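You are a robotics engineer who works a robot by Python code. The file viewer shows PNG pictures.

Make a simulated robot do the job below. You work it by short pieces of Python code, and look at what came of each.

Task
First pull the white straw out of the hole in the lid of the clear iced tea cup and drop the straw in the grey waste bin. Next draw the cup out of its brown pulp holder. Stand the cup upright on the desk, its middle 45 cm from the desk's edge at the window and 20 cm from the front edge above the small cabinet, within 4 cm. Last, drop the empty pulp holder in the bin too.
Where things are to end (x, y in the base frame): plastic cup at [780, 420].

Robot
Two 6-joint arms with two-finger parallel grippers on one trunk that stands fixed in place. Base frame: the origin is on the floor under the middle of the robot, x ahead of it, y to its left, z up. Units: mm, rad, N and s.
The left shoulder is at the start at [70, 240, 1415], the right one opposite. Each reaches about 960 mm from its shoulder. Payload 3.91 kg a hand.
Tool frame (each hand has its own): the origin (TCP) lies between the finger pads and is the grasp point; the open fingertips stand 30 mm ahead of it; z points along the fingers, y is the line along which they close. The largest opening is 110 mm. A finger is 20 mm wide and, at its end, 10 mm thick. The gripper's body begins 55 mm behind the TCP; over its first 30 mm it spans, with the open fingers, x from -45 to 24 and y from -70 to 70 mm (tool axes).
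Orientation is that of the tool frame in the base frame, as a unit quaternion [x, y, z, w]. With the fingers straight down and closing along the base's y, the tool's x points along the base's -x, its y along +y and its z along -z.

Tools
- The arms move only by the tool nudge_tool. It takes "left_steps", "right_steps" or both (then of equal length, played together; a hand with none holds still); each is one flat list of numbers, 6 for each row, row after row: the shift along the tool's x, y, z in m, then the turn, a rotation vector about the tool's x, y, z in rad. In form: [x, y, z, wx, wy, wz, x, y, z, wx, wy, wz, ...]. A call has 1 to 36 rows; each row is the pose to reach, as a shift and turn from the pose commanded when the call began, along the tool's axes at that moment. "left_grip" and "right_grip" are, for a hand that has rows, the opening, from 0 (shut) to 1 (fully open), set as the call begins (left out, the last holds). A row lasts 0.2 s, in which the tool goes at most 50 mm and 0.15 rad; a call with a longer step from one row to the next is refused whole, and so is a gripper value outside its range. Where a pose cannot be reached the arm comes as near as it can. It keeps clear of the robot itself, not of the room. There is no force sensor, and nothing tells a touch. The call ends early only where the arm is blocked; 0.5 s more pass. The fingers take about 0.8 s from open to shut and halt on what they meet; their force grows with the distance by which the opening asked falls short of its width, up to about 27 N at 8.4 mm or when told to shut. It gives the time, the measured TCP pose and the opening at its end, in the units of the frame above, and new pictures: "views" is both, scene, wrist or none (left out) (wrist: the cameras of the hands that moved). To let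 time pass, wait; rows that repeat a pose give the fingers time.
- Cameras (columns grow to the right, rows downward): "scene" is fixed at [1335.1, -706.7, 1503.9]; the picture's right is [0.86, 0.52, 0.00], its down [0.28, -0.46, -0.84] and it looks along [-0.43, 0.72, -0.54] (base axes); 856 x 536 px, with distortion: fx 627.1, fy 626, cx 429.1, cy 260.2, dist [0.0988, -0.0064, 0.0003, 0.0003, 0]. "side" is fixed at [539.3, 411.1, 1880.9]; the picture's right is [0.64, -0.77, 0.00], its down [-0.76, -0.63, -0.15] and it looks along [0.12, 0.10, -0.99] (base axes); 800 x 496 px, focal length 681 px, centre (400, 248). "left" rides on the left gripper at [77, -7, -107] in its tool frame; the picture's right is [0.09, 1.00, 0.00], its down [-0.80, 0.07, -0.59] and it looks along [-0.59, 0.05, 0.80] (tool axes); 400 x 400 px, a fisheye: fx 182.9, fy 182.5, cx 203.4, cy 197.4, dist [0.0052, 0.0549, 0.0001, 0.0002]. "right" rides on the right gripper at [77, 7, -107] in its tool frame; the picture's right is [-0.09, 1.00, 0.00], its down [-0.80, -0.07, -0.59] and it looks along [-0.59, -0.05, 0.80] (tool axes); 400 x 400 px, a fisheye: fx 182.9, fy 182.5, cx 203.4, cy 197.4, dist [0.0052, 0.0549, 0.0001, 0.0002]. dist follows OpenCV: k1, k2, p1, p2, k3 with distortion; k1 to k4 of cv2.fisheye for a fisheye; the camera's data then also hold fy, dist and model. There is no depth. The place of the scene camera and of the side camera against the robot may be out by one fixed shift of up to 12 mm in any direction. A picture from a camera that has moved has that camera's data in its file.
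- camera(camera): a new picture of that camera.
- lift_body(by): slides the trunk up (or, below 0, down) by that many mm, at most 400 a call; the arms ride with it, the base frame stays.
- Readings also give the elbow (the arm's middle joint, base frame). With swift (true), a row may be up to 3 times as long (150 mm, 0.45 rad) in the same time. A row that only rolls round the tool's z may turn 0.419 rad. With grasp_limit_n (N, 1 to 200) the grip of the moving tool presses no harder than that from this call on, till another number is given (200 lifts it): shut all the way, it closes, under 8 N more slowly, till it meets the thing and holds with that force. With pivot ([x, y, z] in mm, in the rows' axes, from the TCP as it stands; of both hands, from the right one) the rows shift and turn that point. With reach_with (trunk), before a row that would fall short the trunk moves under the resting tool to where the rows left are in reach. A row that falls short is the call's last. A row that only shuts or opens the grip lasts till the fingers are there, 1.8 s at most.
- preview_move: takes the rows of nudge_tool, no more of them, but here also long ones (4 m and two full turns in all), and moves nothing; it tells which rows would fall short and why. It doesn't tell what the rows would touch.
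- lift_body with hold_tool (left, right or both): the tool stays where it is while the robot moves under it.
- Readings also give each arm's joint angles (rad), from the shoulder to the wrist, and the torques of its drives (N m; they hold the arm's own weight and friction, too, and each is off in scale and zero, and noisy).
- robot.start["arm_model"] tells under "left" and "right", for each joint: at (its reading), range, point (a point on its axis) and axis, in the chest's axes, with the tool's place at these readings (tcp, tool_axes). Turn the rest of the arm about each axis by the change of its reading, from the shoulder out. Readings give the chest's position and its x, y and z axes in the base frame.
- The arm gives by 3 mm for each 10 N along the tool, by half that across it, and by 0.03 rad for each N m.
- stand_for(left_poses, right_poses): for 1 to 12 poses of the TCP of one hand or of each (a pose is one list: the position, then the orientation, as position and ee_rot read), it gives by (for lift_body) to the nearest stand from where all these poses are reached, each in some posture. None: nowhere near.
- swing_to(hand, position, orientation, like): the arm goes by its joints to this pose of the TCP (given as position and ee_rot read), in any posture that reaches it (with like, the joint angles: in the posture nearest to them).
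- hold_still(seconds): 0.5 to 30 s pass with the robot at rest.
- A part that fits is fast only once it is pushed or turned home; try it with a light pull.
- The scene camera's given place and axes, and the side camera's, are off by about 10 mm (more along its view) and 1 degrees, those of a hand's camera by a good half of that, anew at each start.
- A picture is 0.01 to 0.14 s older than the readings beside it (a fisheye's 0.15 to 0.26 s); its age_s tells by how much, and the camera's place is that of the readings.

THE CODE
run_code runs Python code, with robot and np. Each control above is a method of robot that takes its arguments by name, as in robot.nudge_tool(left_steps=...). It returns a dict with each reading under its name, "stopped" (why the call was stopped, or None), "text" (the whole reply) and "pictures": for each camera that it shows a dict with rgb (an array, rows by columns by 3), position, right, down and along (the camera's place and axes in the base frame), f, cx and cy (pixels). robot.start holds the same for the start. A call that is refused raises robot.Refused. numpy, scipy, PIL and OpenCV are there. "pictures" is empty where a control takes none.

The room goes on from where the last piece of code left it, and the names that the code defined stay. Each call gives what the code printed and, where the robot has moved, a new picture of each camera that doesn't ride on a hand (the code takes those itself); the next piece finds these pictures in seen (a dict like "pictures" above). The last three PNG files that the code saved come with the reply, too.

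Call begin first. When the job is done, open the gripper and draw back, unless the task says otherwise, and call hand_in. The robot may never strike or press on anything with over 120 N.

Request:
begin()

```text
The code runs in /workdir/runs/start0.
t: 0.0
left_position: [281.8, 880.3, 974.3]
left_ee_rot: [0.0, 1.0, 0.0, -0.001]
left_finger_gap: 109.8
left_joint angles: [-0.339, 1.321, 0.0, 0.866, 1.611, -1.152, -0.756]
left_joint torques: [6.21, 26.61, 0.6, -0.13, -0.01, 0.01, -0.16]
left_elbow: [53.6, 637.6, 1313.5]
right_position: [724.7, -238.6, 1102.3]
right_ee_rot: [0.0, 1.0, -0.001, 0.002]
right_finger_gap: 110.0
right_joint angles: [0.84, 0.002, 0.0, 1.178, 0.003, -2.016, 0.0]
right_joint torques: [20.4, -3.17, -0.14, 7.28, -0.15, -0.17, -0.47]
right_elbow: [390.4, -240.3, 1154.3]
trunk travel left (down, up): [-910.0, 30.0]
chest position: [3.3, 3.0, 1413.8]
chest axes: [[1.0, 0.0, -0.0026], [0.0, 1.0, -0.0021], [0.0026, 0.0021, 1.0]]
at 0 s; pictures: scene, side
```

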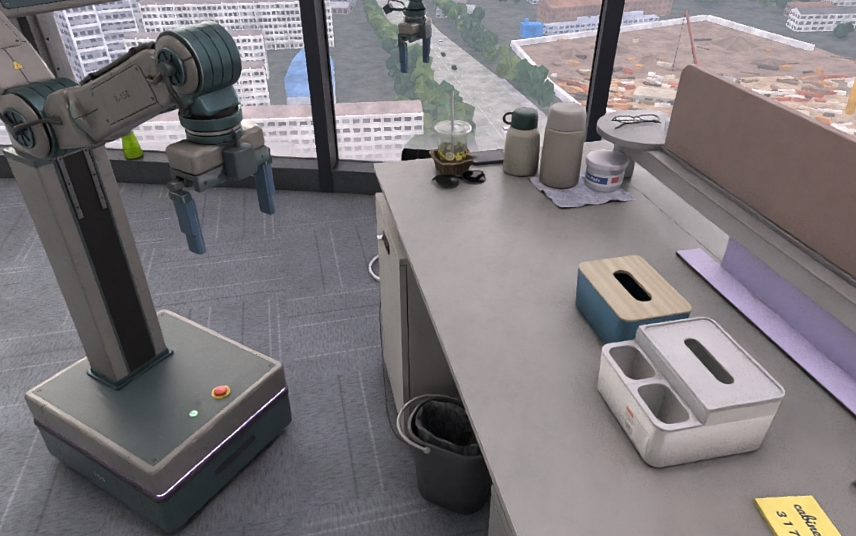

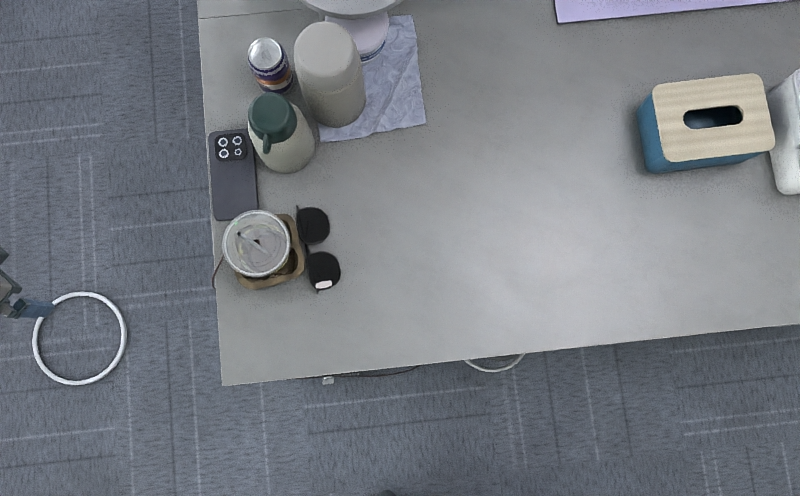

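```python
import json, cv2
from PIL import Image
s=robot.start
for k,v in s.items():
    if k not in('pictures',): print(k, v)
for n,p in s['pictures'].items():
    print(n,{k:v for k,v in p.items() if k!='rgb'}, p['rgb'].shape)
def save(rgb,name,box=None,scale=1):
    im=Image.fromarray(np.asarray(rgb).astype(np.uint8))
    if box: im=im.crop(box)
    im=im.resize((int(im.width*scale),int(im.height*scale)),Image.LANCZOS)
    im.save(name)
save(s['pictures']['scene']['rgb'],'a.png',(380,60,560,220),6)
save(s['pictures']['side']['rgb'],'b.png',(180,150,380,330),5)
save(s['pictures']['scene']['rgb'],'c.png',(340,340,540,536),5)
```

```text
stopped None
text t: 0.0
left_position: [281.8, 880.3, 974.3]
left_ee_rot: [0.0, 1.0, 0.0, -0.001]
left_finger_gap: 109.8
left_joint angles: [-0.339, 1.321, 0.0, 0.866, 1.611, -1.152, -0.756]
left_joint torques: [6.21, 26.61, 0.6, -0.13, -0.01, 0.01, -0.16]
left_elbow: [53.6, 637.6, 1313.5]
right_position: [724.7, -238.6, 1102.3]
right_ee_rot: [0.0, 1.0, -0.001, 0.002]
right_finger_gap: 110.0
right_joint angles: [0.84, 0.002, 0.0, 1.178, 0.003, -2.016, 0.0]
right_joint torques: [20.4, -3.17, -0.14, 7.28, -0.15, -0.17, -0.47]
right_elbow: [390.4, -240.3, 1154.3]
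trunk travel left (down, up): [-910.0, 30.0]
chest position: [3.3, 3.0, 1413.8]
chest axes: [[1.0, 0.0, -0.0026], [0.0, 1.0, -0.0021], [0.0026, 0.0021, 1.0]]
t 0.0
left_position [281.8, 880.3, 974.3]
left_ee_rot [0.0, 1.0, 0.0, -0.001]
left_finger_gap 109.8
left_joint angles [-0.339, 1.321, 0.0, 0.866, 1.611, -1.152, -0.756]
left_joint torques [6.21, 26.61, 0.6, -0.13, -0.01, 0.01, -0.16]
left_elbow [53.6, 637.6, 1313.5]
right_position [724.7, -238.6, 1102.3]
right_ee_rot [0.0, 1.0, -0.001, 0.002]
right_finger_gap 110.0
right_joint angles [0.84, 0.002, 0.0, 1.178, 0.003, -2.016, 0.0]
right_joint torques [20.4, -3.17, -0.14, 7.28, -0.15, -0.17, -0.47]
right_elbow [390.4, -240.3, 1154.3]
trunk travel left (down, up) [-910.0, 30.0]
chest position [3.3, 3.0, 1413.8]
chest axes [[1.0, 0.0, -0.0026], [0.0, 1.0, -0.0021], [0.0026, 0.0021, 1.0]]
arm_model {'left': {'at': [-0.33929, 1.32052, 0.0, 0.86638, 1.61164, -1.15157, -0.75573], 'range': [[-1.15192, 2.96706], [-0.40143, 2.56563], [0.0, 0.0], [0.03491, 2.51327], [-2.86234, 2.86234], [-2.00713, 2.00713], [-3.00197, 3.00197]], 'point': [[66.2, 162.9, 1.2], [66.2, 237.1, 1.4], [56.2, 356.3, -27.1], [51.6, 634.5, -100.3], [114.8, 721.6, -145.8], [277.9, 875.4, -244.2], [278.2, 875.6, -299.2]], 'axis': [[0.0, -1.0, -0.0021], [0.9438, 0.0007, -0.3304], [0.0, 0.0, 0.0], [-0.3201, -0.2458, -0.9149], [-0.6662, -0.6282, 0.4018], [0.6861, -0.7275, 0.0], [-0.0042, -0.0039, 1.0]], 'slides': [False, False, False, False, False, False, False], 'tcp': [278.7, 876.2, -434.2], 'tool_axes': [[-1.0, -0.0004, -0.0042], [-0.0004, 1.0, 0.0039], [0.0042, 0.0039, -1.0]]}, 'right': {'at': [0.84003, 0.00244, 0.0, 1.17862, 0.00297, -2.01516, -0.00052], 'range': [[-1.15192, 2.96706], [-0.40143, 2.56563], [0.0, 0.0], [0.03491, 2.51327], [-2.86234, 2.86234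], [-2.00713, 2.00713], [-3.00197, 3.00197]], 'point': [[66.3, -168.7, 0.5], [66.3, -242.9, 0.4], [158.1, -243.1, -81.5], [385.6, -243.4, -257.5], [498.0, -243.6, -225.4], [718.4, -244.1, -118.8], [718.7, -243.9, -173.8]], 'axis': [[0.0, -1.0, -0.0021], [-0.6655, 0.0016, -0.7464], [0.0, 0.0, 0.0], [-0.0018, -1.0, -0.0005], [0.9002, -0.0018, 0.4355], [-0.0006, -1.0, -0.0031], [0.0062, 0.0031, -1.0]], 'slides': [False, False, False, False, False, False, False], 'tcp': [719.6, -243.5, -308.8], 'tool_axes': [[-1.0, 0.0001, -0.0062], [0.0001, 1.0, 0.0031], [0.0062, 0.0031, -1.0]]}}
scene {'position': array([1335.1, -706.7, 1503.9]), 'right': array([0.8572, 0.5151, 0.    ]), 'down': array([ 0.2765, -0.4602, -0.8436]), 'along': array([-0.4345,  0.7231, -0.5369]), 'f': 627.1, 'cx': 429.1, 'cy': 260.2, 'fy': 626.0, 'dist': array([ 0.0988, -0.0064,  0.0003,  0.0003,  0.    ]), 'model': 'radial', 'age_s': 0.02} (536, 856, 3)
right {'position': array([ 647.6, -231.4, 1209.6]), 'right': array([ 8.840e-02,  9.961e-01, -8.000e-04]), 'down': array([ 0.7999, -0.0706,  0.596 ]), 'along': array([ 0.5936, -0.0534, -0.803 ]), 'f': 182.9, 'cx': 203.4, 'cy': 197.4, 'fy': 182.5, 'dist': array([0.0052, 0.0549, 0.0001, 0.0002]), 'model': 'fisheye', 'age_s': 0.209} (400, 400, 3)
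left {'position': array([ 206.6,  873.6, 1081.8]), 'right': array([-8.790e-02,  9.961e-01, -5.000e-04]), 'down': array([0.8012, 0.071 , 0.5941]), 'along': array([ 0.5918,  0.0518, -0.8044]), 'f': 182.9, 'cx': 203.4, 'cy': 197.4, 'fy': 182.5, 'dist': array([0.0052, 0.0549, 0.0001, 0.0002]), 'model': 'fisheye', 'age_s': 0.221} (400, 400, 3)
side {'position': array([ 539.3,  411.1, 1880.9]), 'right': array([ 0.638, -0.77 ,  0.   ]), 'down': array([-0.761 , -0.6306, -0.1525]), 'along': array([ 0.1174,  0.0973, -0.9883]), 'f': 681.4, 'cx': 400.0, 'cy': 248.0, 'age_s': 0.019} (496, 800, 3)
at 0 s; pictures: a.png, b.png, c.png
```

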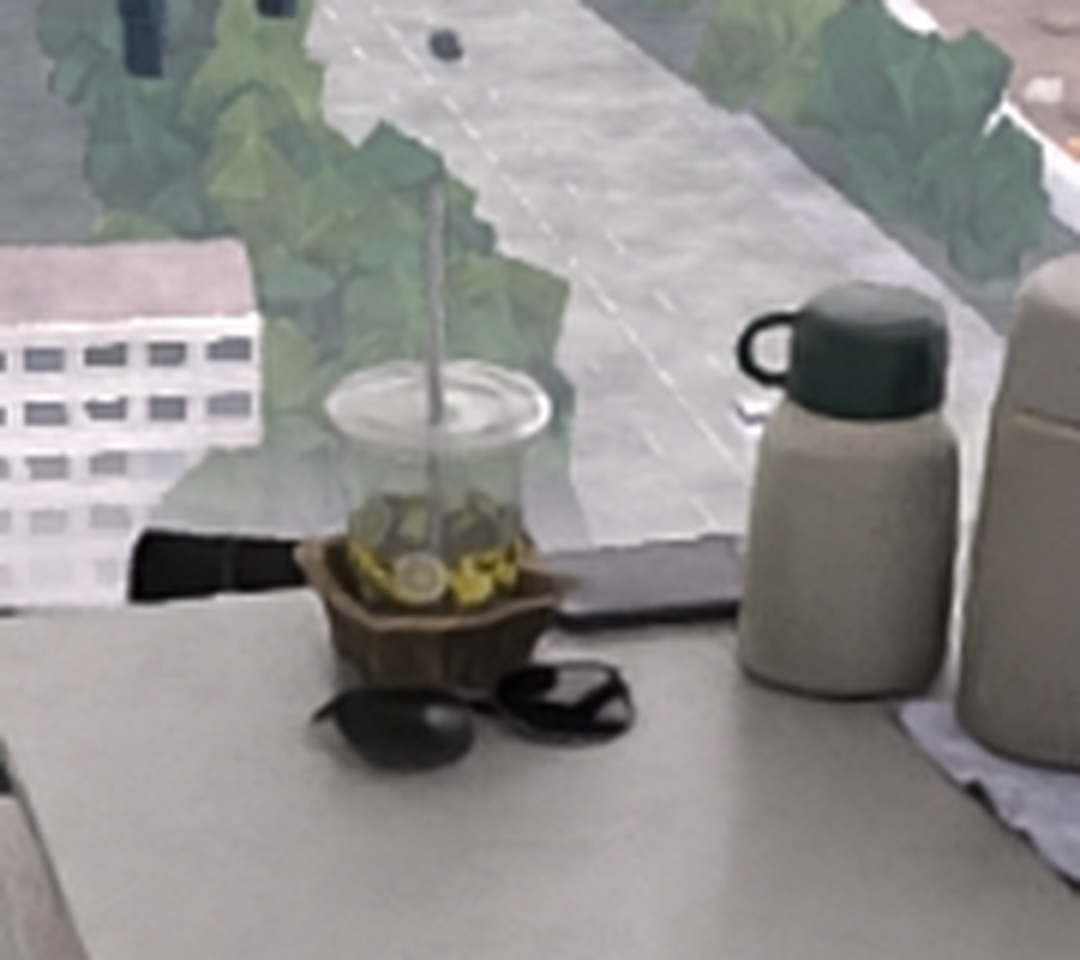

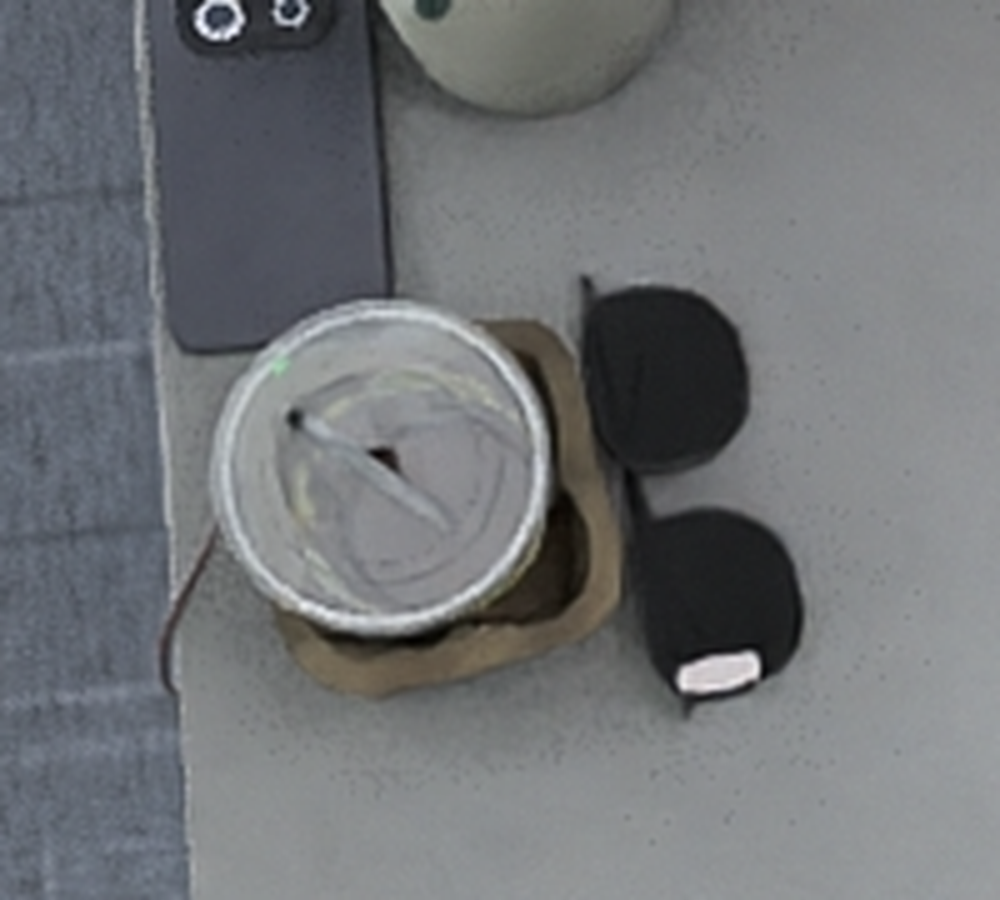

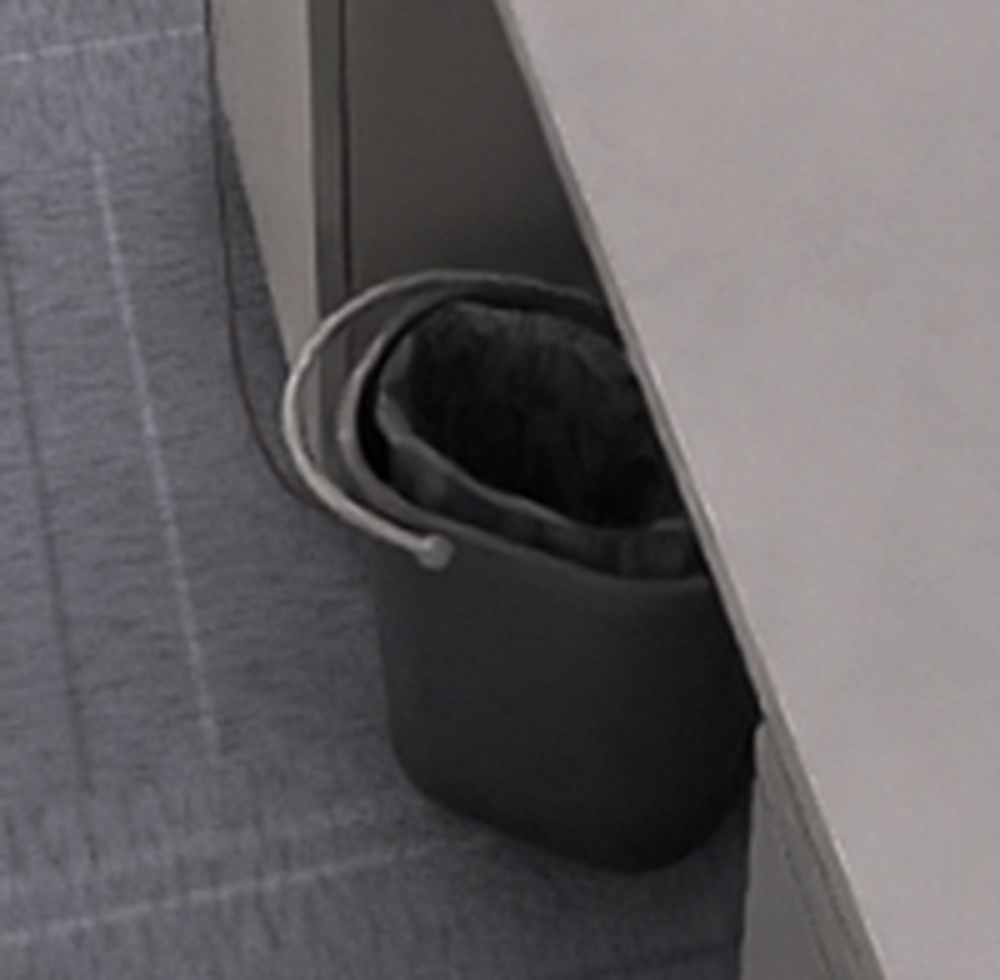

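```python
from scipy.spatial.transform import Rotation as Rot
def Kof(p): return np.array([[p['f'],0,p['cx']],[0,p.get('fy',p['f']),p['cy']],[0,0,1.]])
def Rof(p): return np.array([p['right'],p['down'],p['along']],float)
def ray(p,uv):
    pt=np.array([[uv]],float); K=Kof(p)
    m=p.get('model')
    if m=='fisheye': n=cv2.fisheye.undistortPoints(pt,K,np.array(p['dist'],float))[0,0]
    elif m=='radial': n=cv2.undistortPoints(pt,K,np.array(p['dist'],float))[0,0]
    else: n=np.array([(uv[0]-K[0,2])/K[0,0],(uv[1]-K[1,2])/K[1,1]])
    d=Rof(p).T@np.array([n[0],n[1],1.]); return np.array(p['position'],float),d/np.linalg.norm(d)
def proj(p,X):
    X=np.atleast_2d(np.array(X,float)); c=(X-p['position'])@Rof(p).T; K=Kof(p); m=p.get('model')
    if m=='fisheye':
        r=np.hypot(c[:,0],c[:,1]); th=np.arctan2(r,c[:,2]); k=p['dist']
        td=th*(1+k[0]*th**2+k[1]*th**4+k[2]*th**6+k[3]*th**8); s=td/np.maximum(r,1e-9)
        return np.c_[K[0,0]*c[:,0]*s+K[0,2],K[1,1]*c[:,1]*s+K[1,2]]
    d=np.array(p['dist'],float) if m=='radial' else np.zeros(5)
    return cv2.projectPoints(c,np.zeros(3),np.zeros(3),K,d)[0][:,0]
def onz(p,uv,z):
    o,d=ray(p,uv); return o+d*(z-o[2])/d[2]
def tri(*obs):
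    A=np.zeros((3,3));b=np.zeros(3);rs=[]
    for p,uv in obs:
        o,d=ray(p,uv);M=np.eye(3)-np.outer(d,d);A+=M;b+=M@o;rs.append((o,M))
    X=np.linalg.solve(A,b); return X.round(1),[round(float(np.linalg.norm(M@(X-o))),1) for o,M in rs]
sc=s['pictures']['scene'];sd=s['pictures']['side']
print('corner',tri((sc,(374.5,165)),(sd,(222.5,385))))
print('lid',tri((sc,(380+437/6,60+405/6)),(sd,(180+382/5,150+467/5))))
print('strawtop',tri((sc,(380+436/6,60+185/6)),(sd,(180+295/5,150+417/5))))
print('thermos',tri((sc,(380+870/6,60+305/6)),(sd,(271,113))))
print('Ltip',proj(sd,[281.8,880.3-60,944.3]),proj(sc,[[281.8,880.3-60,944.3],[281.8,880.3+60,944.3],[724.7,-238.6-60,1072.3],[724.7,-238.6+60,1072.3]]))
save(s['pictures']['left']['rgb'],'a.png',None,2.5)
save(s['pictures']['right']['rgb'],'b.png',None,2.5)
```

```text
corner (array([339.6, 608.3, 779.8]), [22.0, 22.0])
lid (array([546.3, 685.3, 901.2]), [22.3, 22.3])
strawtop (array([542.9, 686.1, 997.7]), [22.4, 22.4])
thermos (array([704.7, 785.8, 940.1]), [23.4, 23.4])
Ltip [[ 50.73481391 306.83209725]] [[389.63319213  83.40064767]
 [411.42634751  73.28552634]
 [177.56285045 266.2579593 ]
 [248.4036966  225.95555874]]
at 0 s; pictures: a.png, b.png
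```

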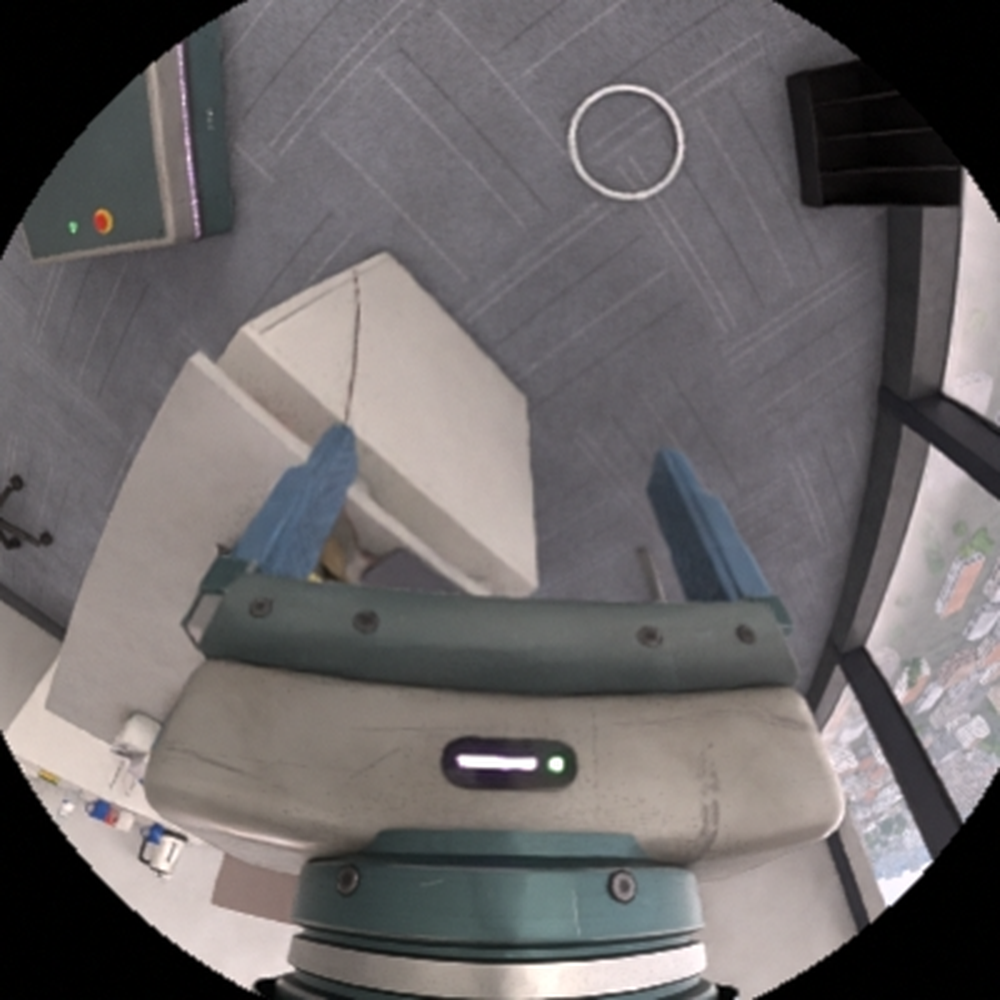

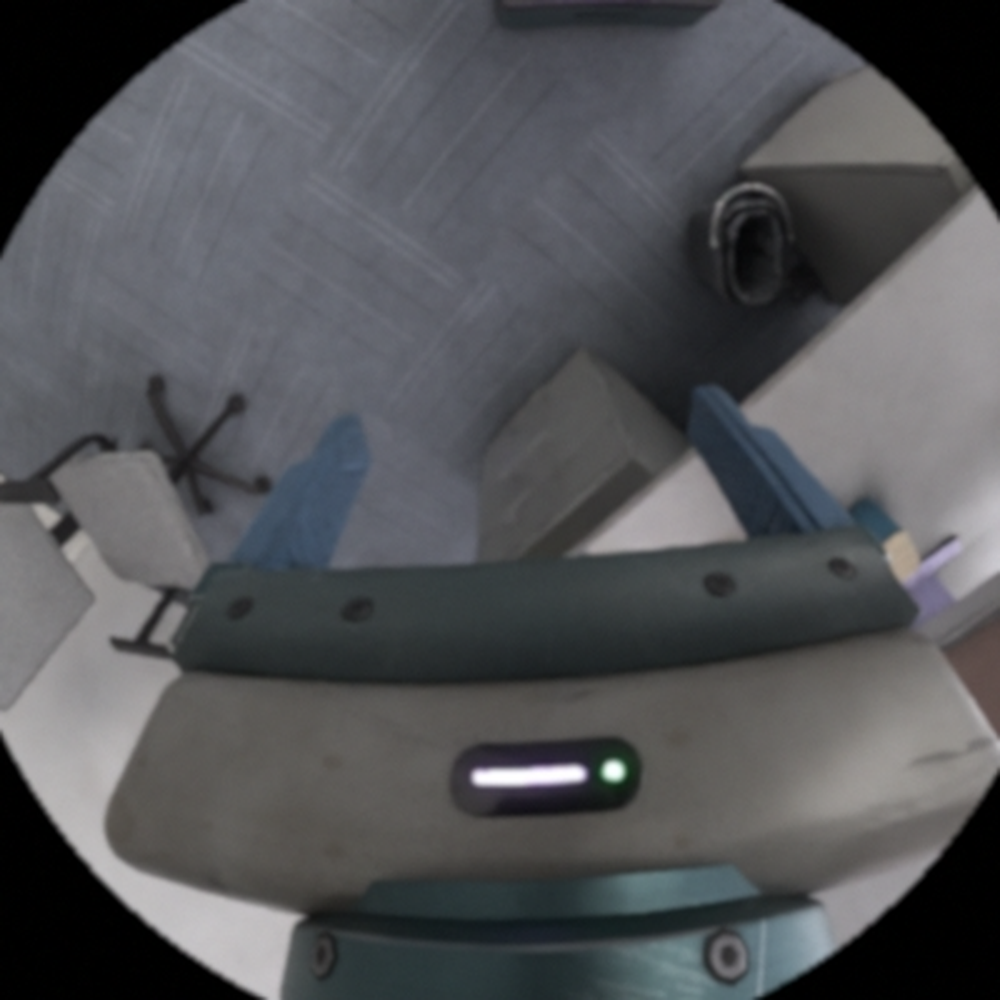

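```python
from scipy.optimize import least_squares
from scipy.spatial.transform import Slerp
AM=s['arm_model']
def fk(h,q,chest=None,pts=False):
    m=AM[h]; R=np.eye(3); t=np.zeros(3); P=[]
    for i in range(7):
        a=np.array(m['axis'][i],float); p=np.array(m['point'][i],float)
        P.append(R@p+t)
        if np.linalg.norm(a)<.5: continue
        Ri=Rot.from_rotvec(a/np.linalg.norm(a)*(q[i]-m['at'][i])).as_matrix()
        t=R@(p-Ri@p)+t; R=R@Ri
    tcp=R@np.array(m['tcp'])+t; Rt=R@np.array(m['tool_axes']).T
    c=np.array(chest if chest is not None else last['chest position'],float)
    if pts: return tcp+c,Rt,np.array(P)+c
    return tcp+c,Rt
last=s
print(fk('left',s['left_joint angles'],pts=True)); print(fk('right',s['right_joint angles'],pts=True))
def ik(h,pos,R,q0,chest=None):
    rg=np.array(AM[h]['range']); idx=[0,1,3,4,5,6]
    def f(x):
        q=np.zeros(7);q[idx]=x;p,Rr=fk(h,q,chest)
        return np.r_[p-pos,200*Rot.from_matrix(Rr@R.T).as_rotvec()]
    x0=np.clip(np.array(q0,float)[idx],rg[idx,0]+1e-3,rg[idx,1]-1e-3)
    r=least_squares(f,x0,bounds=(rg[idx,0],rg[idx,1]),max_nfev=60)
    q=np.zeros(7);q[idx]=r.x; return q,np.linalg.norm(r.fun)
def ikall(h,pos,R,chest=None,n=24):
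    rg=np.array(AM[h]['range']); out=[]; rs=np.random.RandomState(0)
    for k in range(n):
        q,e=ik(h,np.array(pos,float),R,rg[:,0]+rs.rand(7)*(rg[:,1]-rg[:,0]),chest)
        if e<1 and not any(np.abs(q-o).max()<.05 for o in out): out.append(q)
    return out
rc=s['pictures']['right'];lc=s['pictures']['left']
print('bin',tri((sc,(340+560/5,340+420/5)),(rc,(755/2.5,255/2.5))))
print('handle pivot',tri((sc,(340+433/5,340+552/5)),(rc,(714/2.5,243/2.5))))
print('handle front',tri((sd,(494,371)),(rc,(745/2.5,186/2.5))))
print('corner',tri((sd,(222.5,385)),(lc,(198/2.5,353/2.5))))
print('ring',tri((sd,(80,338)),(lc,(626/2.5,142/2.5))))
```

```text
(array([281.97698357, 879.50779186, 979.95897103]), array([[-1.00000213e+00, -5.95461052e-05,  3.68161611e-03],
       [-5.89703127e-05,  9.99997070e-01,  4.60575747e-03],
       [-3.68033906e-03,  4.60720916e-03, -9.99999041e-01]]), array([[  69.5       ,  165.9       , 1415.        ],
       [  69.49998719,  240.1       , 1415.2       ],
       [  59.527206  ,  359.31449001, 1386.75111587],
       [  54.99266714,  637.54835291, 1313.67584309],
       [ 118.18516641,  724.68639926, 1268.2383155 ],
       [ 281.27545263,  878.57368001, 1169.95874811],
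       [ 281.54694051,  878.81249198, 1114.95875481]]))
(array([ 722.69960391, -240.18949545, 1104.77284025]), array([[-1.00000810e+00,  2.80183688e-04,  4.70963130e-03],
       [ 2.77088748e-04,  9.99998910e-01,  3.42309072e-03],
       [-4.70899762e-03,  3.42376232e-03, -1.00000708e+00]]), array([[  69.6       , -165.7       , 1414.3       ],
       [  69.60000167, -239.9       , 1414.2       ],
       [ 161.3976591 , -240.04586381, 1332.29726003],
       [ 388.89258072, -240.21959886, 1156.29052591],
       [ 501.31346062, -240.39205142, 1188.31748365],
       [ 721.7827874 , -240.85085752, 1294.77421406],
       [ 722.00080701, -240.63310167, 1239.77389542]]))
bin (array([776. , 315.1, 236.5]), [17.9, 17.9])
handle pivot (array([755.9, 218.6, 222.1]), [17.1, 17.1])
handle front (array([633.7, 220.7, 317.8]), [10.4, 10.4])
corner (array([321.2, 606.6, 741.7]), [8.5, 8.5])
ring (array([  50.2, 1081.1,  103.7]), [12.2, 12.2])
at 0 s; pictures: none, as the robot has not moved
```

```python
np.set_printoptions(precision=3,suppress=True,linewidth=150)
def pose(h): return np.array(last[h+'_position'],float),Rot.from_quat(last[h+'_ee_rot']).as_matrix()
def upd(r):
    global last
    last=dict(last); last.update({k:v for k,v in r.items() if k!='pictures'}); return r
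def show(h=None):
    for k in ([h] if h else ['left','right']):
        print(k,last[k+'_position'],last[k+'_ee_rot'],'gap',last[k+'_finger_gap'],'q',last[k+'_joint angles'])
    print('t',last['t'],'chest',last['chest position'],'stopped',last['stopped'])
def Rtool(az,pitch=0,roll=0):
    # fingers point at azimuth az (deg), pitch below horizontal, camera up at roll 0
    a,p=np.radians([az,pitch]); z=np.array([np.cos(a)*np.cos(p),np.sin(a)*np.cos(p),-np.sin(p)])
    x=np.array([np.cos(a)*np.sin(p),np.sin(a)*np.sin(p),np.cos(p)])
    return np.c_[x,np.cross(z,x),z]@Rot.from_euler('z',roll,degrees=True).as_matrix()
def seg(p0,R0,p1,R1,v=30,w=.1,ease=True):
    rv=Rot.from_matrix(R0.T@R1).as_rotvec(); p1=np.array(p1,float)
    n=max(np.linalg.norm(p1-p0)/v,np.linalg.norm(rv)/w,1)
    if ease and n>2:
        n=int(np.ceil(n))+2; wts=np.ones(n); wts[0]=wts[-1]=.3; wts[1]=min(wts[1],.7); wts[-2]=min(wts[-2],.7); ts=np.cumsum(wts)/wts.sum()
    else: n=int(np.ceil(n)); ts=np.arange(1,n+1)/n
    return [(p0+(p1-p0)*t,R0@Rot.from_rotvec(rv*t).as_matrix()) for t in ts]
def rows_of(p0,R0,path):
    out=[]
    for p,R in path: out+=list(R0.T@(p-p0)/1000)+list(Rot.from_matrix(R0.T@R).as_rotvec())
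    return [float(x) for x in out]
def play(h,path,grip=None,views=None,**kw):
    p0,R0=pose(h); r=None
    for i in range(0,len(path),36):
        ch=path[i:i+36]; a={h+'_steps':rows_of(p0,R0,ch)}
        if grip is not None and i==0: a[h+'_grip']=grip
        if views and i+36>=len(path): a['views']=views
        r=upd(robot.nudge_tool(**a,**kw))
        p0,R0=ch[-1]
        e=np.linalg.norm(pose(h)[0]-p0)
        if r['stopped'] or e>12:
            print('STOP',r['stopped'],e,r['text'][:400]); raise RuntimeError('short')
    return r
def go(h,p,R=None,v=30,w=.1,**kw):
    p0,R0=pose(h); return play(h,seg(p0,R0,p,R0 if R is None else R,v,w),**kw)
def grip(h,g,**kw):
    return upd(robot.nudge_tool(**{h+'_steps':[0.]*6,h+'_grip':g},**kw))
def check(h,path,chest=None,q=None,every=3):
    q=np.array(last[h+'_joint angles'] if q is None else q)
    for i,(p,R) in enumerate(path):
        qn,e=ik(h,p,R,q,chest); d=np.abs(qn-q).max(); q=qn
        if i%every==0 or i==len(path)-1 or e>1:
            P=fk(h,q,chest,True)[2]; print(i,p.round(),q.round(2),'e%.1f d%.2f'%(e,d),'elb',P[3].round(),'wr',P[5].round())
    return q
def cam(n):
    r=robot.camera(camera=n); p=r['pictures'][n]
    if n in('left','right'): p['tool']=pose(n)
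    return p
for P,R in [([330,490,1000],Rtool(42,20)),([535,680,960],Rtool(42,0)),([535,680,850],Rtool(42,0)),([780,420,850],Rtool(15,0))]:
    print(P)
    for q in ikall('left',P,R): print('  ',q.round(2),fk('left',q,pts=True)[2][3].round())
```

```text
[330, 490, 1000]
   [-0.72  0.63  0.    2.18  2.33  1.05  1.6 ] [-134.  481. 1153.]
   [-0.72  0.63  0.    2.18 -0.81 -1.05 -1.54] [-134.  481. 1153.]
[535, 680, 960]
   [-0.08  0.63  0.    1.29 -1.36 -0.63 -1.03] [  63.  482. 1084.]
   [-0.08  0.63  0.    1.29  1.79  0.63  2.11] [  63.  482. 1084.]
[535, 680, 850]
   [ 0.09  0.48  0.    0.82 -1.97 -0.65 -0.49] [ 124.  431. 1056.]
   [0.09 0.48 0.   0.82 1.17 0.65 2.65] [ 124.  431. 1056.]
[780, 420, 850]
at 0 s; pictures: none, as the robot has not moved
```

```python
def jpath(h,q1,q0=None,chest=None,v=35,w=.11):
    q0=np.array(last[h+'_joint angles'] if q0 is None else q0,float); q1=np.array(q1,float)
    ts=np.linspace(0,1,401); ps=[fk(h,q0+(q1-q0)*t,chest) for t in ts]
    c=[0]
    for a,b in zip(ps[:-1],ps[1:]):
        c.append(c[-1]+max(np.linalg.norm(a[0]-b[0])/v,Rot.from_matrix(a[1].T@b[1]).magnitude()/w,np.abs(q1-q0).max()/400/.15))
    n=int(np.ceil(c[-1]))+2; wts=np.ones(n); wts[0]=wts[-1]=.3; wts[1]=min(wts[1],.7); wts[-2]=min(wts[-2],.7)
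    return [fk(h,q0+(q1-q0)*t,chest) for t in np.interp(np.cumsum(wts)/wts.sum()*c[-1],c,ts)]
qa=ikall('left',[330,490,1050],Rtool(42,25)); print(qa)
for q in qa:
    pth=jpath('left',q); print(len(pth)); check('left',pth)
print('cab bottom corner',onz(rc,(742/2.5,168/2.5),0),onz(rc,(860/2.5,70/2.5),0),onz(rc,(835/2.5,300/2.5),0))
print('other cab',onz(rc,(585/2.5,350/2.5),0))
print('bin',[onz(rc,(u/2.5,v/2.5),270).round() for u,v in[(755,197),(760,305),(722,255),(790,255)]])
```

```text
[array([-0.772,  0.872,  0.   ,  2.336,  2.568,  1.251,  1.629]), array([-0.772,  0.873,  0.   ,  2.336, -0.574, -1.252, -1.512])]
38
0 [289. 874. 975.] [-0.34  1.32  0.    0.88  1.62 -1.12 -0.73] e0.0 d0.03 elb [  54.  637. 1312.] wr [ 283.  873. 1165.]
3 [345. 826. 946.] [-0.39  1.27  0.    1.03  1.72 -0.89 -0.49] e0.0 d0.08 elb [  43.  632. 1296.] wr [ 296.  827. 1130.]
6 [392. 770. 932.] [-0.43  1.23  0.    1.17  1.81 -0.65 -0.26] e0.0 d0.08 elb [  31.  626. 1282.] wr [ 304.  776. 1100.]
9 [424. 718. 931.] [-0.47  1.19  0.    1.3   1.9  -0.44 -0.05] e0.0 d0.07 elb [  19.  621. 1270.] wr [ 305.  727. 1078.]
12 [445. 672. 939.] [-0.5   1.15  0.    1.43  1.98 -0.23  0.16] e0.0 d0.07 elb [   6.  615. 1259.] wr [ 302.  680. 1064.]
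15 [456. 633. 952.] [-0.54  1.11  0.    1.55  2.05 -0.04  0.35] e0.0 d0.06 elb [  -6.  608. 1250.] wr [ 296.  635. 1055.]
18 [458. 601. 969.] [-0.57  1.08  0.    1.66  2.13  0.15  0.53] e0.0 d0.06 elb [ -18.  602. 1242.] wr [ 288.  592. 1052.]
21 [453. 575. 985.] [-0.61  1.04  0.    1.77  2.2   0.33  0.71] e0.0 d0.06 elb [ -31.  595. 1235.] wr [ 278.  550. 1054.]
24 [ 441.  554. 1001.] [-0.64  1.01  0.    1.88  2.27  0.51  0.89] e0.0 d0.06 elb [ -44.  588. 1229.] wr [ 266.  511. 1060.]
27 [ 423.  536. 1016.] [-0.67  0.98  0.    1.99  2.34  0.69  1.07] e0.0 d0.06 elb [ -57.  580. 1223.] wr [ 252.  474. 1071.]
30 [ 398.  521. 1028.] [-0.7   0.94  0.    2.1   2.42  0.87  1.25] e0.0 d0.06 elb [ -71.  572. 1219.] wr [ 237.  438. 1086.]
33 [ 367.  506. 1040.] [-0.74  0.91  0.    2.22  2.49  1.06  1.44] e0.0 d0.06 elb [ -85.  564. 1215.] wr [ 220.  405. 1106.]
36 [ 334.  492. 1049.] [-0.77  0.88  0.    2.32  2.56  1.23  1.61] e0.0 d0.05 elb [ -98.  555. 1213.] wr [ 204.  378. 1128.]
37 [ 330.  490. 1050.] [-0.77  0.87  0.    2.34  2.57  1.25  1.63] e0.0 d0.02 elb [-100.  554. 1212.] wr [ 202.  375. 1130.]
27
0 [281. 876. 976.] [-0.34  1.32  0.    0.88  1.59 -1.15 -0.76] e0.0 d0.02 elb [  54.  637. 1312.] wr [ 283.  874. 1166.]
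3 [272. 845. 945.] [-0.38  1.28  0.    1.01  1.39 -1.16 -0.83] e0.0 d0.07 elb [  44.  633. 1298.] wr [ 296.  831. 1133.]
6 [265. 812. 918.] [-0.43  1.23  0.    1.17  1.16 -1.17 -0.91] e0.0 d0.08 elb [  31.  627. 1283.] wr [ 303.  778. 1101.]
9 [264. 777. 899.] [-0.47  1.18  0.    1.32  0.93 -1.18 -0.99] e0.0 d0.08 elb [  17.  620. 1268.] wr [ 305.  719. 1076.]
12 [270. 738. 890.] [-0.52  1.13  0.    1.49  0.69 -1.19 -1.08] e0.0 d0.08 elb [   0.  611. 1254.] wr [ 300.  656. 1059.]
15 [283. 692. 892.] [-0.57  1.08  0.    1.66  0.43 -1.21 -1.17] e0.0 d0.09 elb [ -19.  602. 1242.] wr [ 288.  590. 1052.]
18 [300. 638. 910.] [-0.63  1.02  0.    1.85  0.15 -1.22 -1.26] e0.0 d0.09 elb [ -40.  590. 1231.] wr [ 270.  523. 1058.]
21 [318. 576. 951.] [-0.69  0.96  0.    2.05 -0.15 -1.23 -1.36] e0.0 d0.10 elb [ -64.  576. 1221.] wr [ 244.  455. 1079.]
24 [ 329.  510. 1022.] [-0.75  0.89  0.    2.27 -0.47 -1.25 -1.48] e0.0 d0.11 elb [ -91.  560. 1214.] wr [ 213.  393. 1116.]
26 [ 330.  490. 1050.] [-0.77  0.87  0.    2.34 -0.57 -1.25 -1.51] e0.0 d0.03 elb [-100.  555. 1213.] wr [ 202.  375. 1130.]
cab bottom corner [569.112 368.139  -0.   ] [279.358 699.187   0.   ] [911.853 718.617   0.   ]
other cab [1067.505  -57.529    0.   ]
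bin [array([643., 267., 270.]), array([874., 304., 270.]), array([767., 201., 270.]), array([758., 365., 270.])]
at 0 s; pictures: none, as the robot has not moved
```

```python
p0,R0=pose('left')
pth=jpath('left',qa[1])
n=len(pth)
pth=[(p+np.array([0,0,50*np.sin(np.pi*(i+1)/n)-5*(1-(i+1)/n)]),R) for i,(p,R) in enumerate(pth)]
r=play('left',pth); show()
L1=cam('left'); save(L1['rgb'],'a.png',None,2.5)
```

```text
left [331.4, 487.3, 1051.1] [0.786, 0.302, 0.502, -0.195] gap 109.8 q [-0.773, 0.867, 0.0, 2.351, -0.583, -1.267, -1.52]
right [724.8, -238.9, 1102.2] [0.0, 1.0, -0.001, 0.001] gap 110.0 q [0.841, 0.0, 0.0, 1.175, -0.002, -2.014, 0.0]
t 6.8 chest [3.1, 0.7, 1413.8] stopped None
at 7 s; pictures: scene, side, a.png
```

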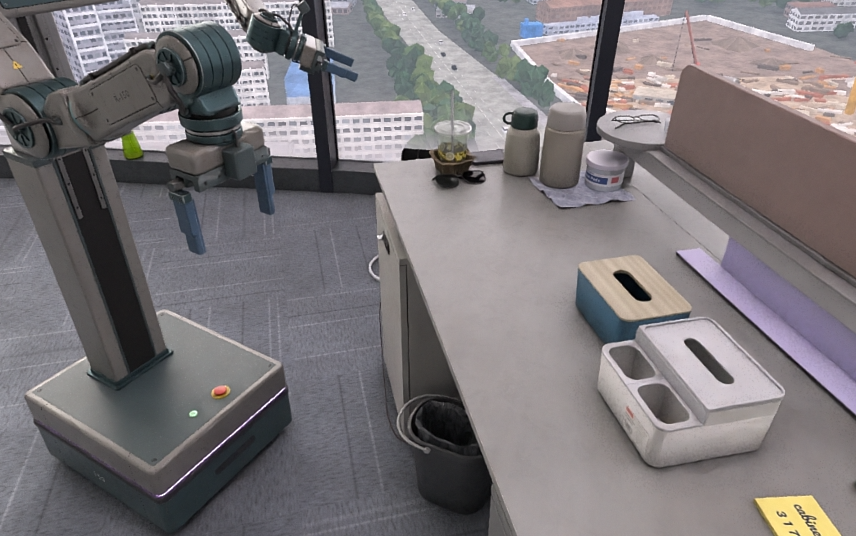

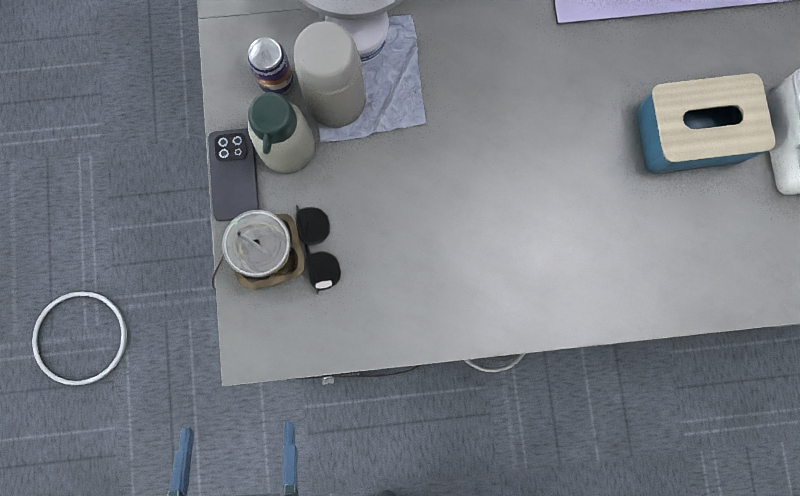

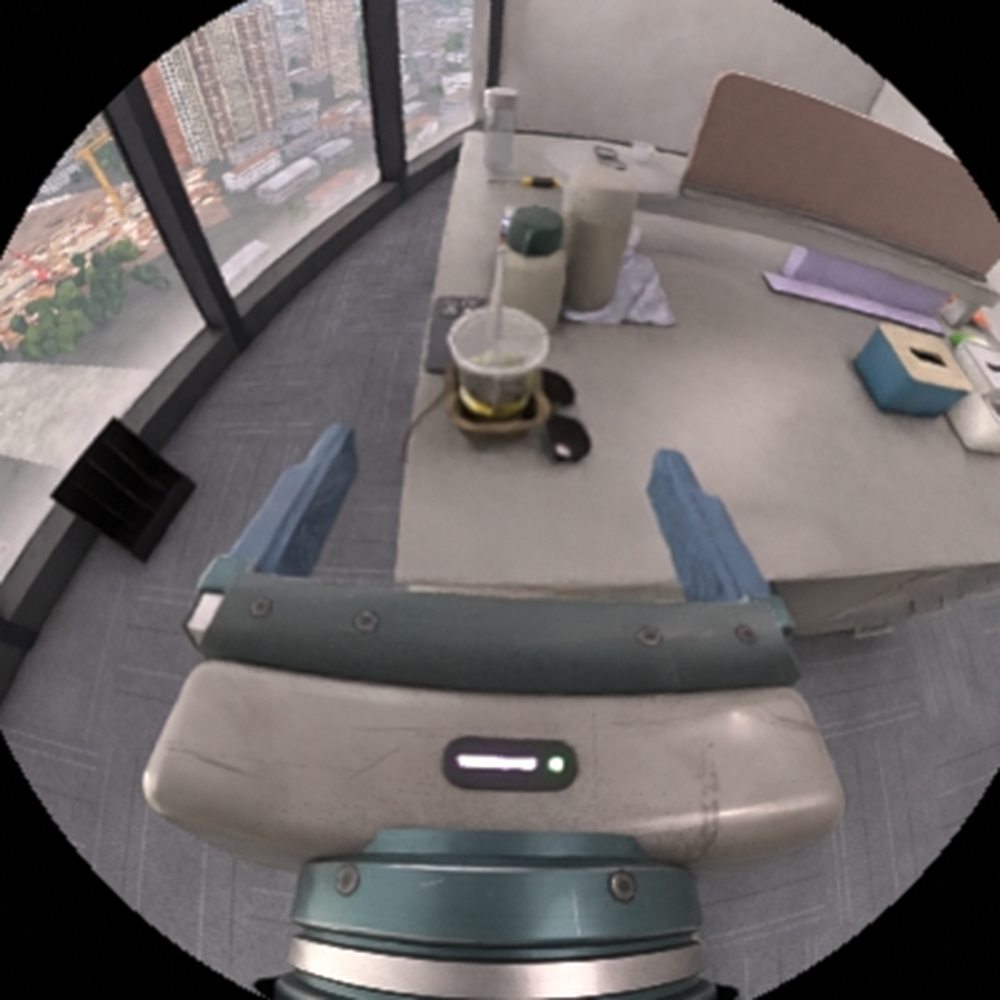

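```python
V=[dict(left=L1,scene=seen['scene'],side=seen['side'],tool=pose('left'))]
def snap():
    robot.hold_still(seconds=.5)
    d=dict(left=cam('left'),scene=cam('scene'),side=cam('side'),tool=pose('left')); V.append(d); return d
go('left',[425,575,930],Rtool(42,5)); show('left'); d=snap()
save(d['left']['rgb'],'a.png',None,2.5)
go('left',[590,500,900],Rtool(70,15)); show('left'); d=snap()
save(d['left']['rgb'],'b.png',None,2.5)
```

```text
left [424.1, 574.8, 930.1] [0.69, 0.266, 0.63, -0.239] gap 109.8 q [-0.415, 0.546, 0.0, 1.656, -1.258, -0.798, -1.173]
t 8.9 chest [3.4, 0.6, 1413.8] stopped None
left [590.1, 500.8, 899.8] [0.649, 0.454, 0.501, -0.349] gap 109.8 q [0.202, 0.159, 0.0, 1.223, -1.196, -1.145, -1.525]
t 11.6 chest [5.0, 1.5, 1414.7] stopped None
at 12 s; pictures: scene, side, a.png, b.png
```

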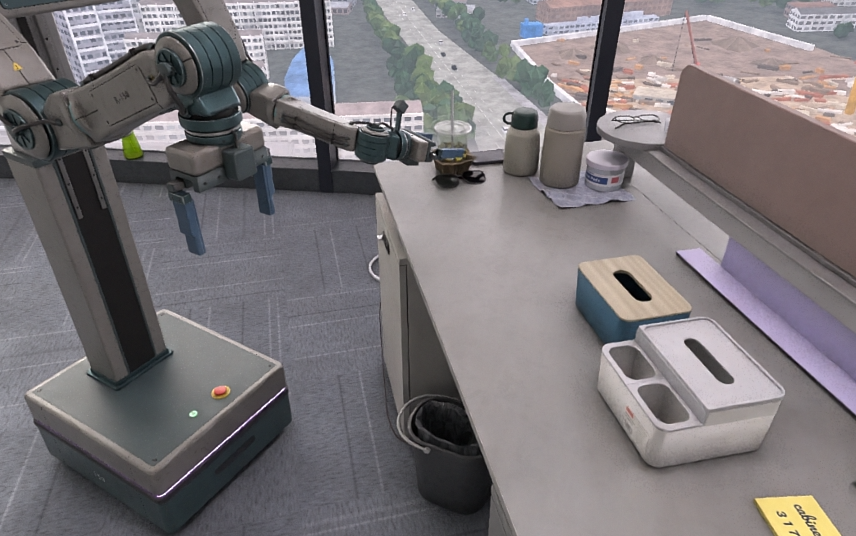

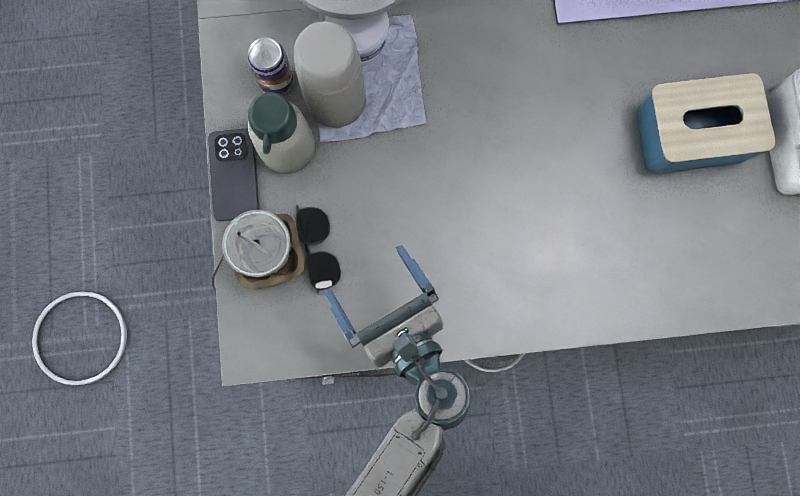

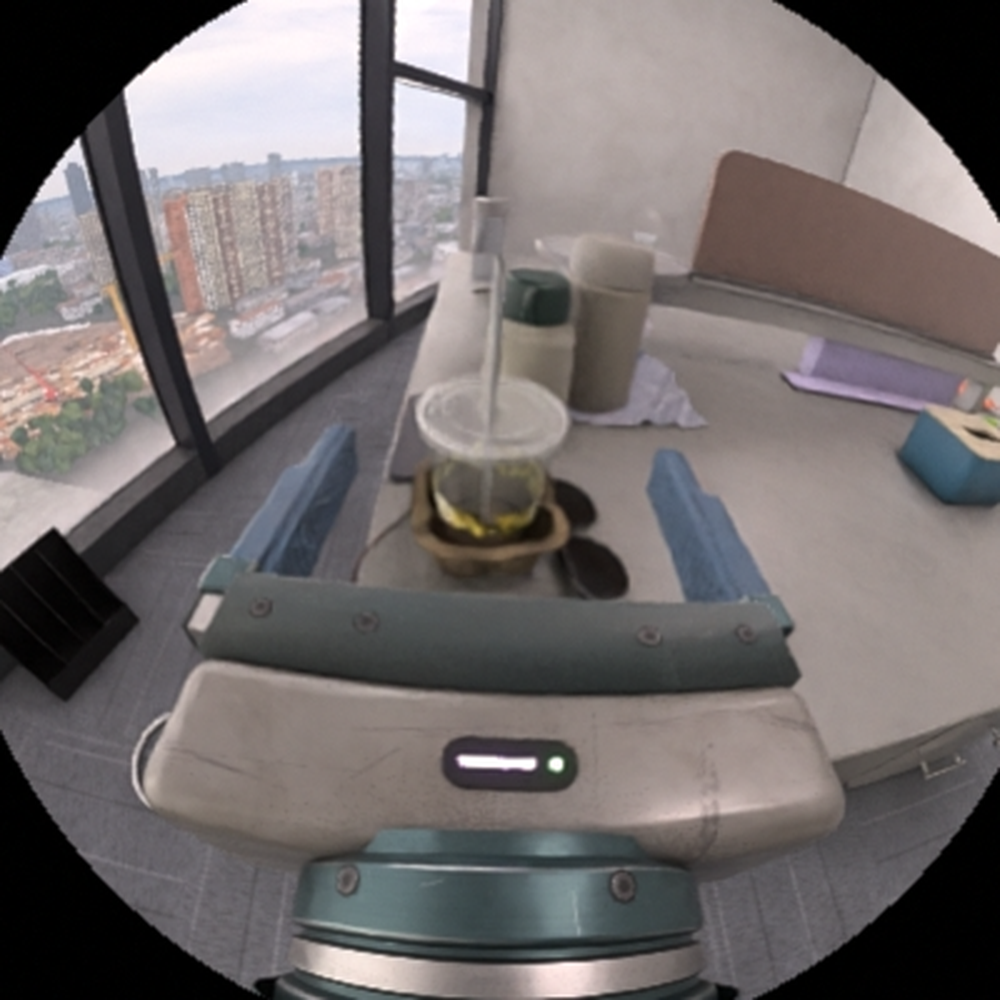

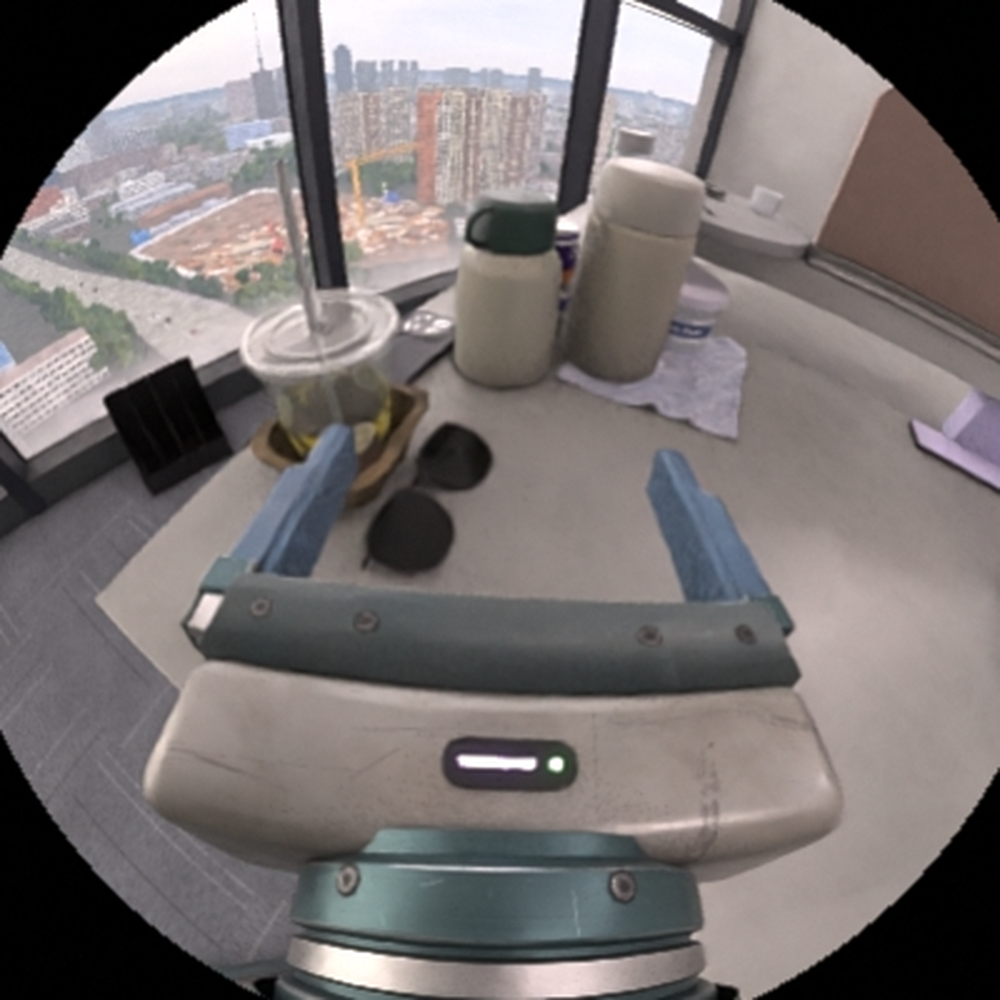

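```python
pth=seg(*pose('left'),[730,330,900],Rtool(15,35)); check('left',pth)
play('left',pth); show('left'); d=snap()
save(d['left']['rgb'],'a.png',None,2.5)
go('left',[440,540,980],Rtool(30,15))
pth=seg(*pose('left'),[390,700,900],Rtool(0,10)); check('left',pth)
play('left',pth); show('left'); d=snap()
save(d['left']['rgb'],'b.png',None,2.5)
```

```text
0 [594. 496. 900.] [ 0.21  0.16  0.    1.21 -1.19 -1.12 -1.53] e0.0 d0.03 elb [ 174.  303. 1024.] wr [526. 326. 950.]
3 [628. 454. 900.] [ 0.2   0.13  0.    1.27 -1.08 -0.94 -1.74] e0.0 d0.08 elb [ 172.  291. 1022.] wr [527. 307. 965.]
6 [666. 408. 900.] [ 0.22  0.11  0.    1.29 -0.86 -0.77 -2.04] e0.0 d0.11 elb [ 179.  283. 1023.] wr [537. 295. 983.]
9 [705. 361. 900.] [ 0.27  0.1   0.    1.27 -0.51 -0.66 -2.44] e0.0 d0.14 elb [ 199.  279. 1028.] wr [559. 291. 999.]
12 [730. 330. 900.] [ 0.32  0.09  0.    1.23 -0.23 -0.63 -2.74] e0.0 d0.05 elb [ 220.  277. 1036.] wr [ 580.  290. 1009.]
left [728.7, 329.4, 901.2] [0.88, 0.117, 0.456, -0.059] gap 109.8 q [0.316, 0.091, 0.0, 1.251, -0.232, -0.646, -2.745]
t 15.1 chest [5.2, 1.4, 1414.7] stopped None
0 [438. 547. 976.] [-0.51  0.74  0.    1.86 -0.85 -0.67 -1.43] e0.0 d0.05 elb [ -60.  515. 1140.] wr [ 277.  459. 1024.]
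3 [419. 608. 946.] [-0.59  0.88  0.    1.63 -1.43 -0.46 -0.71] e0.0 d0.32 elb [ -59.  555. 1187.] wr [242. 554. 988.]
6 [397. 677. 911.] [-0.52  0.9   0.    1.25 -2.53 -0.56  0.37] e0.0 d0.34 elb [ -40.  560. 1184.] wr [211. 663. 947.]
8 [390. 700. 900.] [-0.45  0.88  0.    1.09 -2.81 -0.69  0.6 ] e0.0 d0.07 elb [ -25.  556. 1173.] wr [203. 700. 933.]
left [390.0, 700.3, 899.9] [0.767, 0.002, 0.642, -0.001] gap 109.8 q [-0.469, 0.894, 0.0, 1.11, -2.768, -0.681, 0.576]
t 22.1 chest [3.0, 2.6, 1415.0] stopped None
at 23 s; pictures: scene, side, a.png, b.png
```

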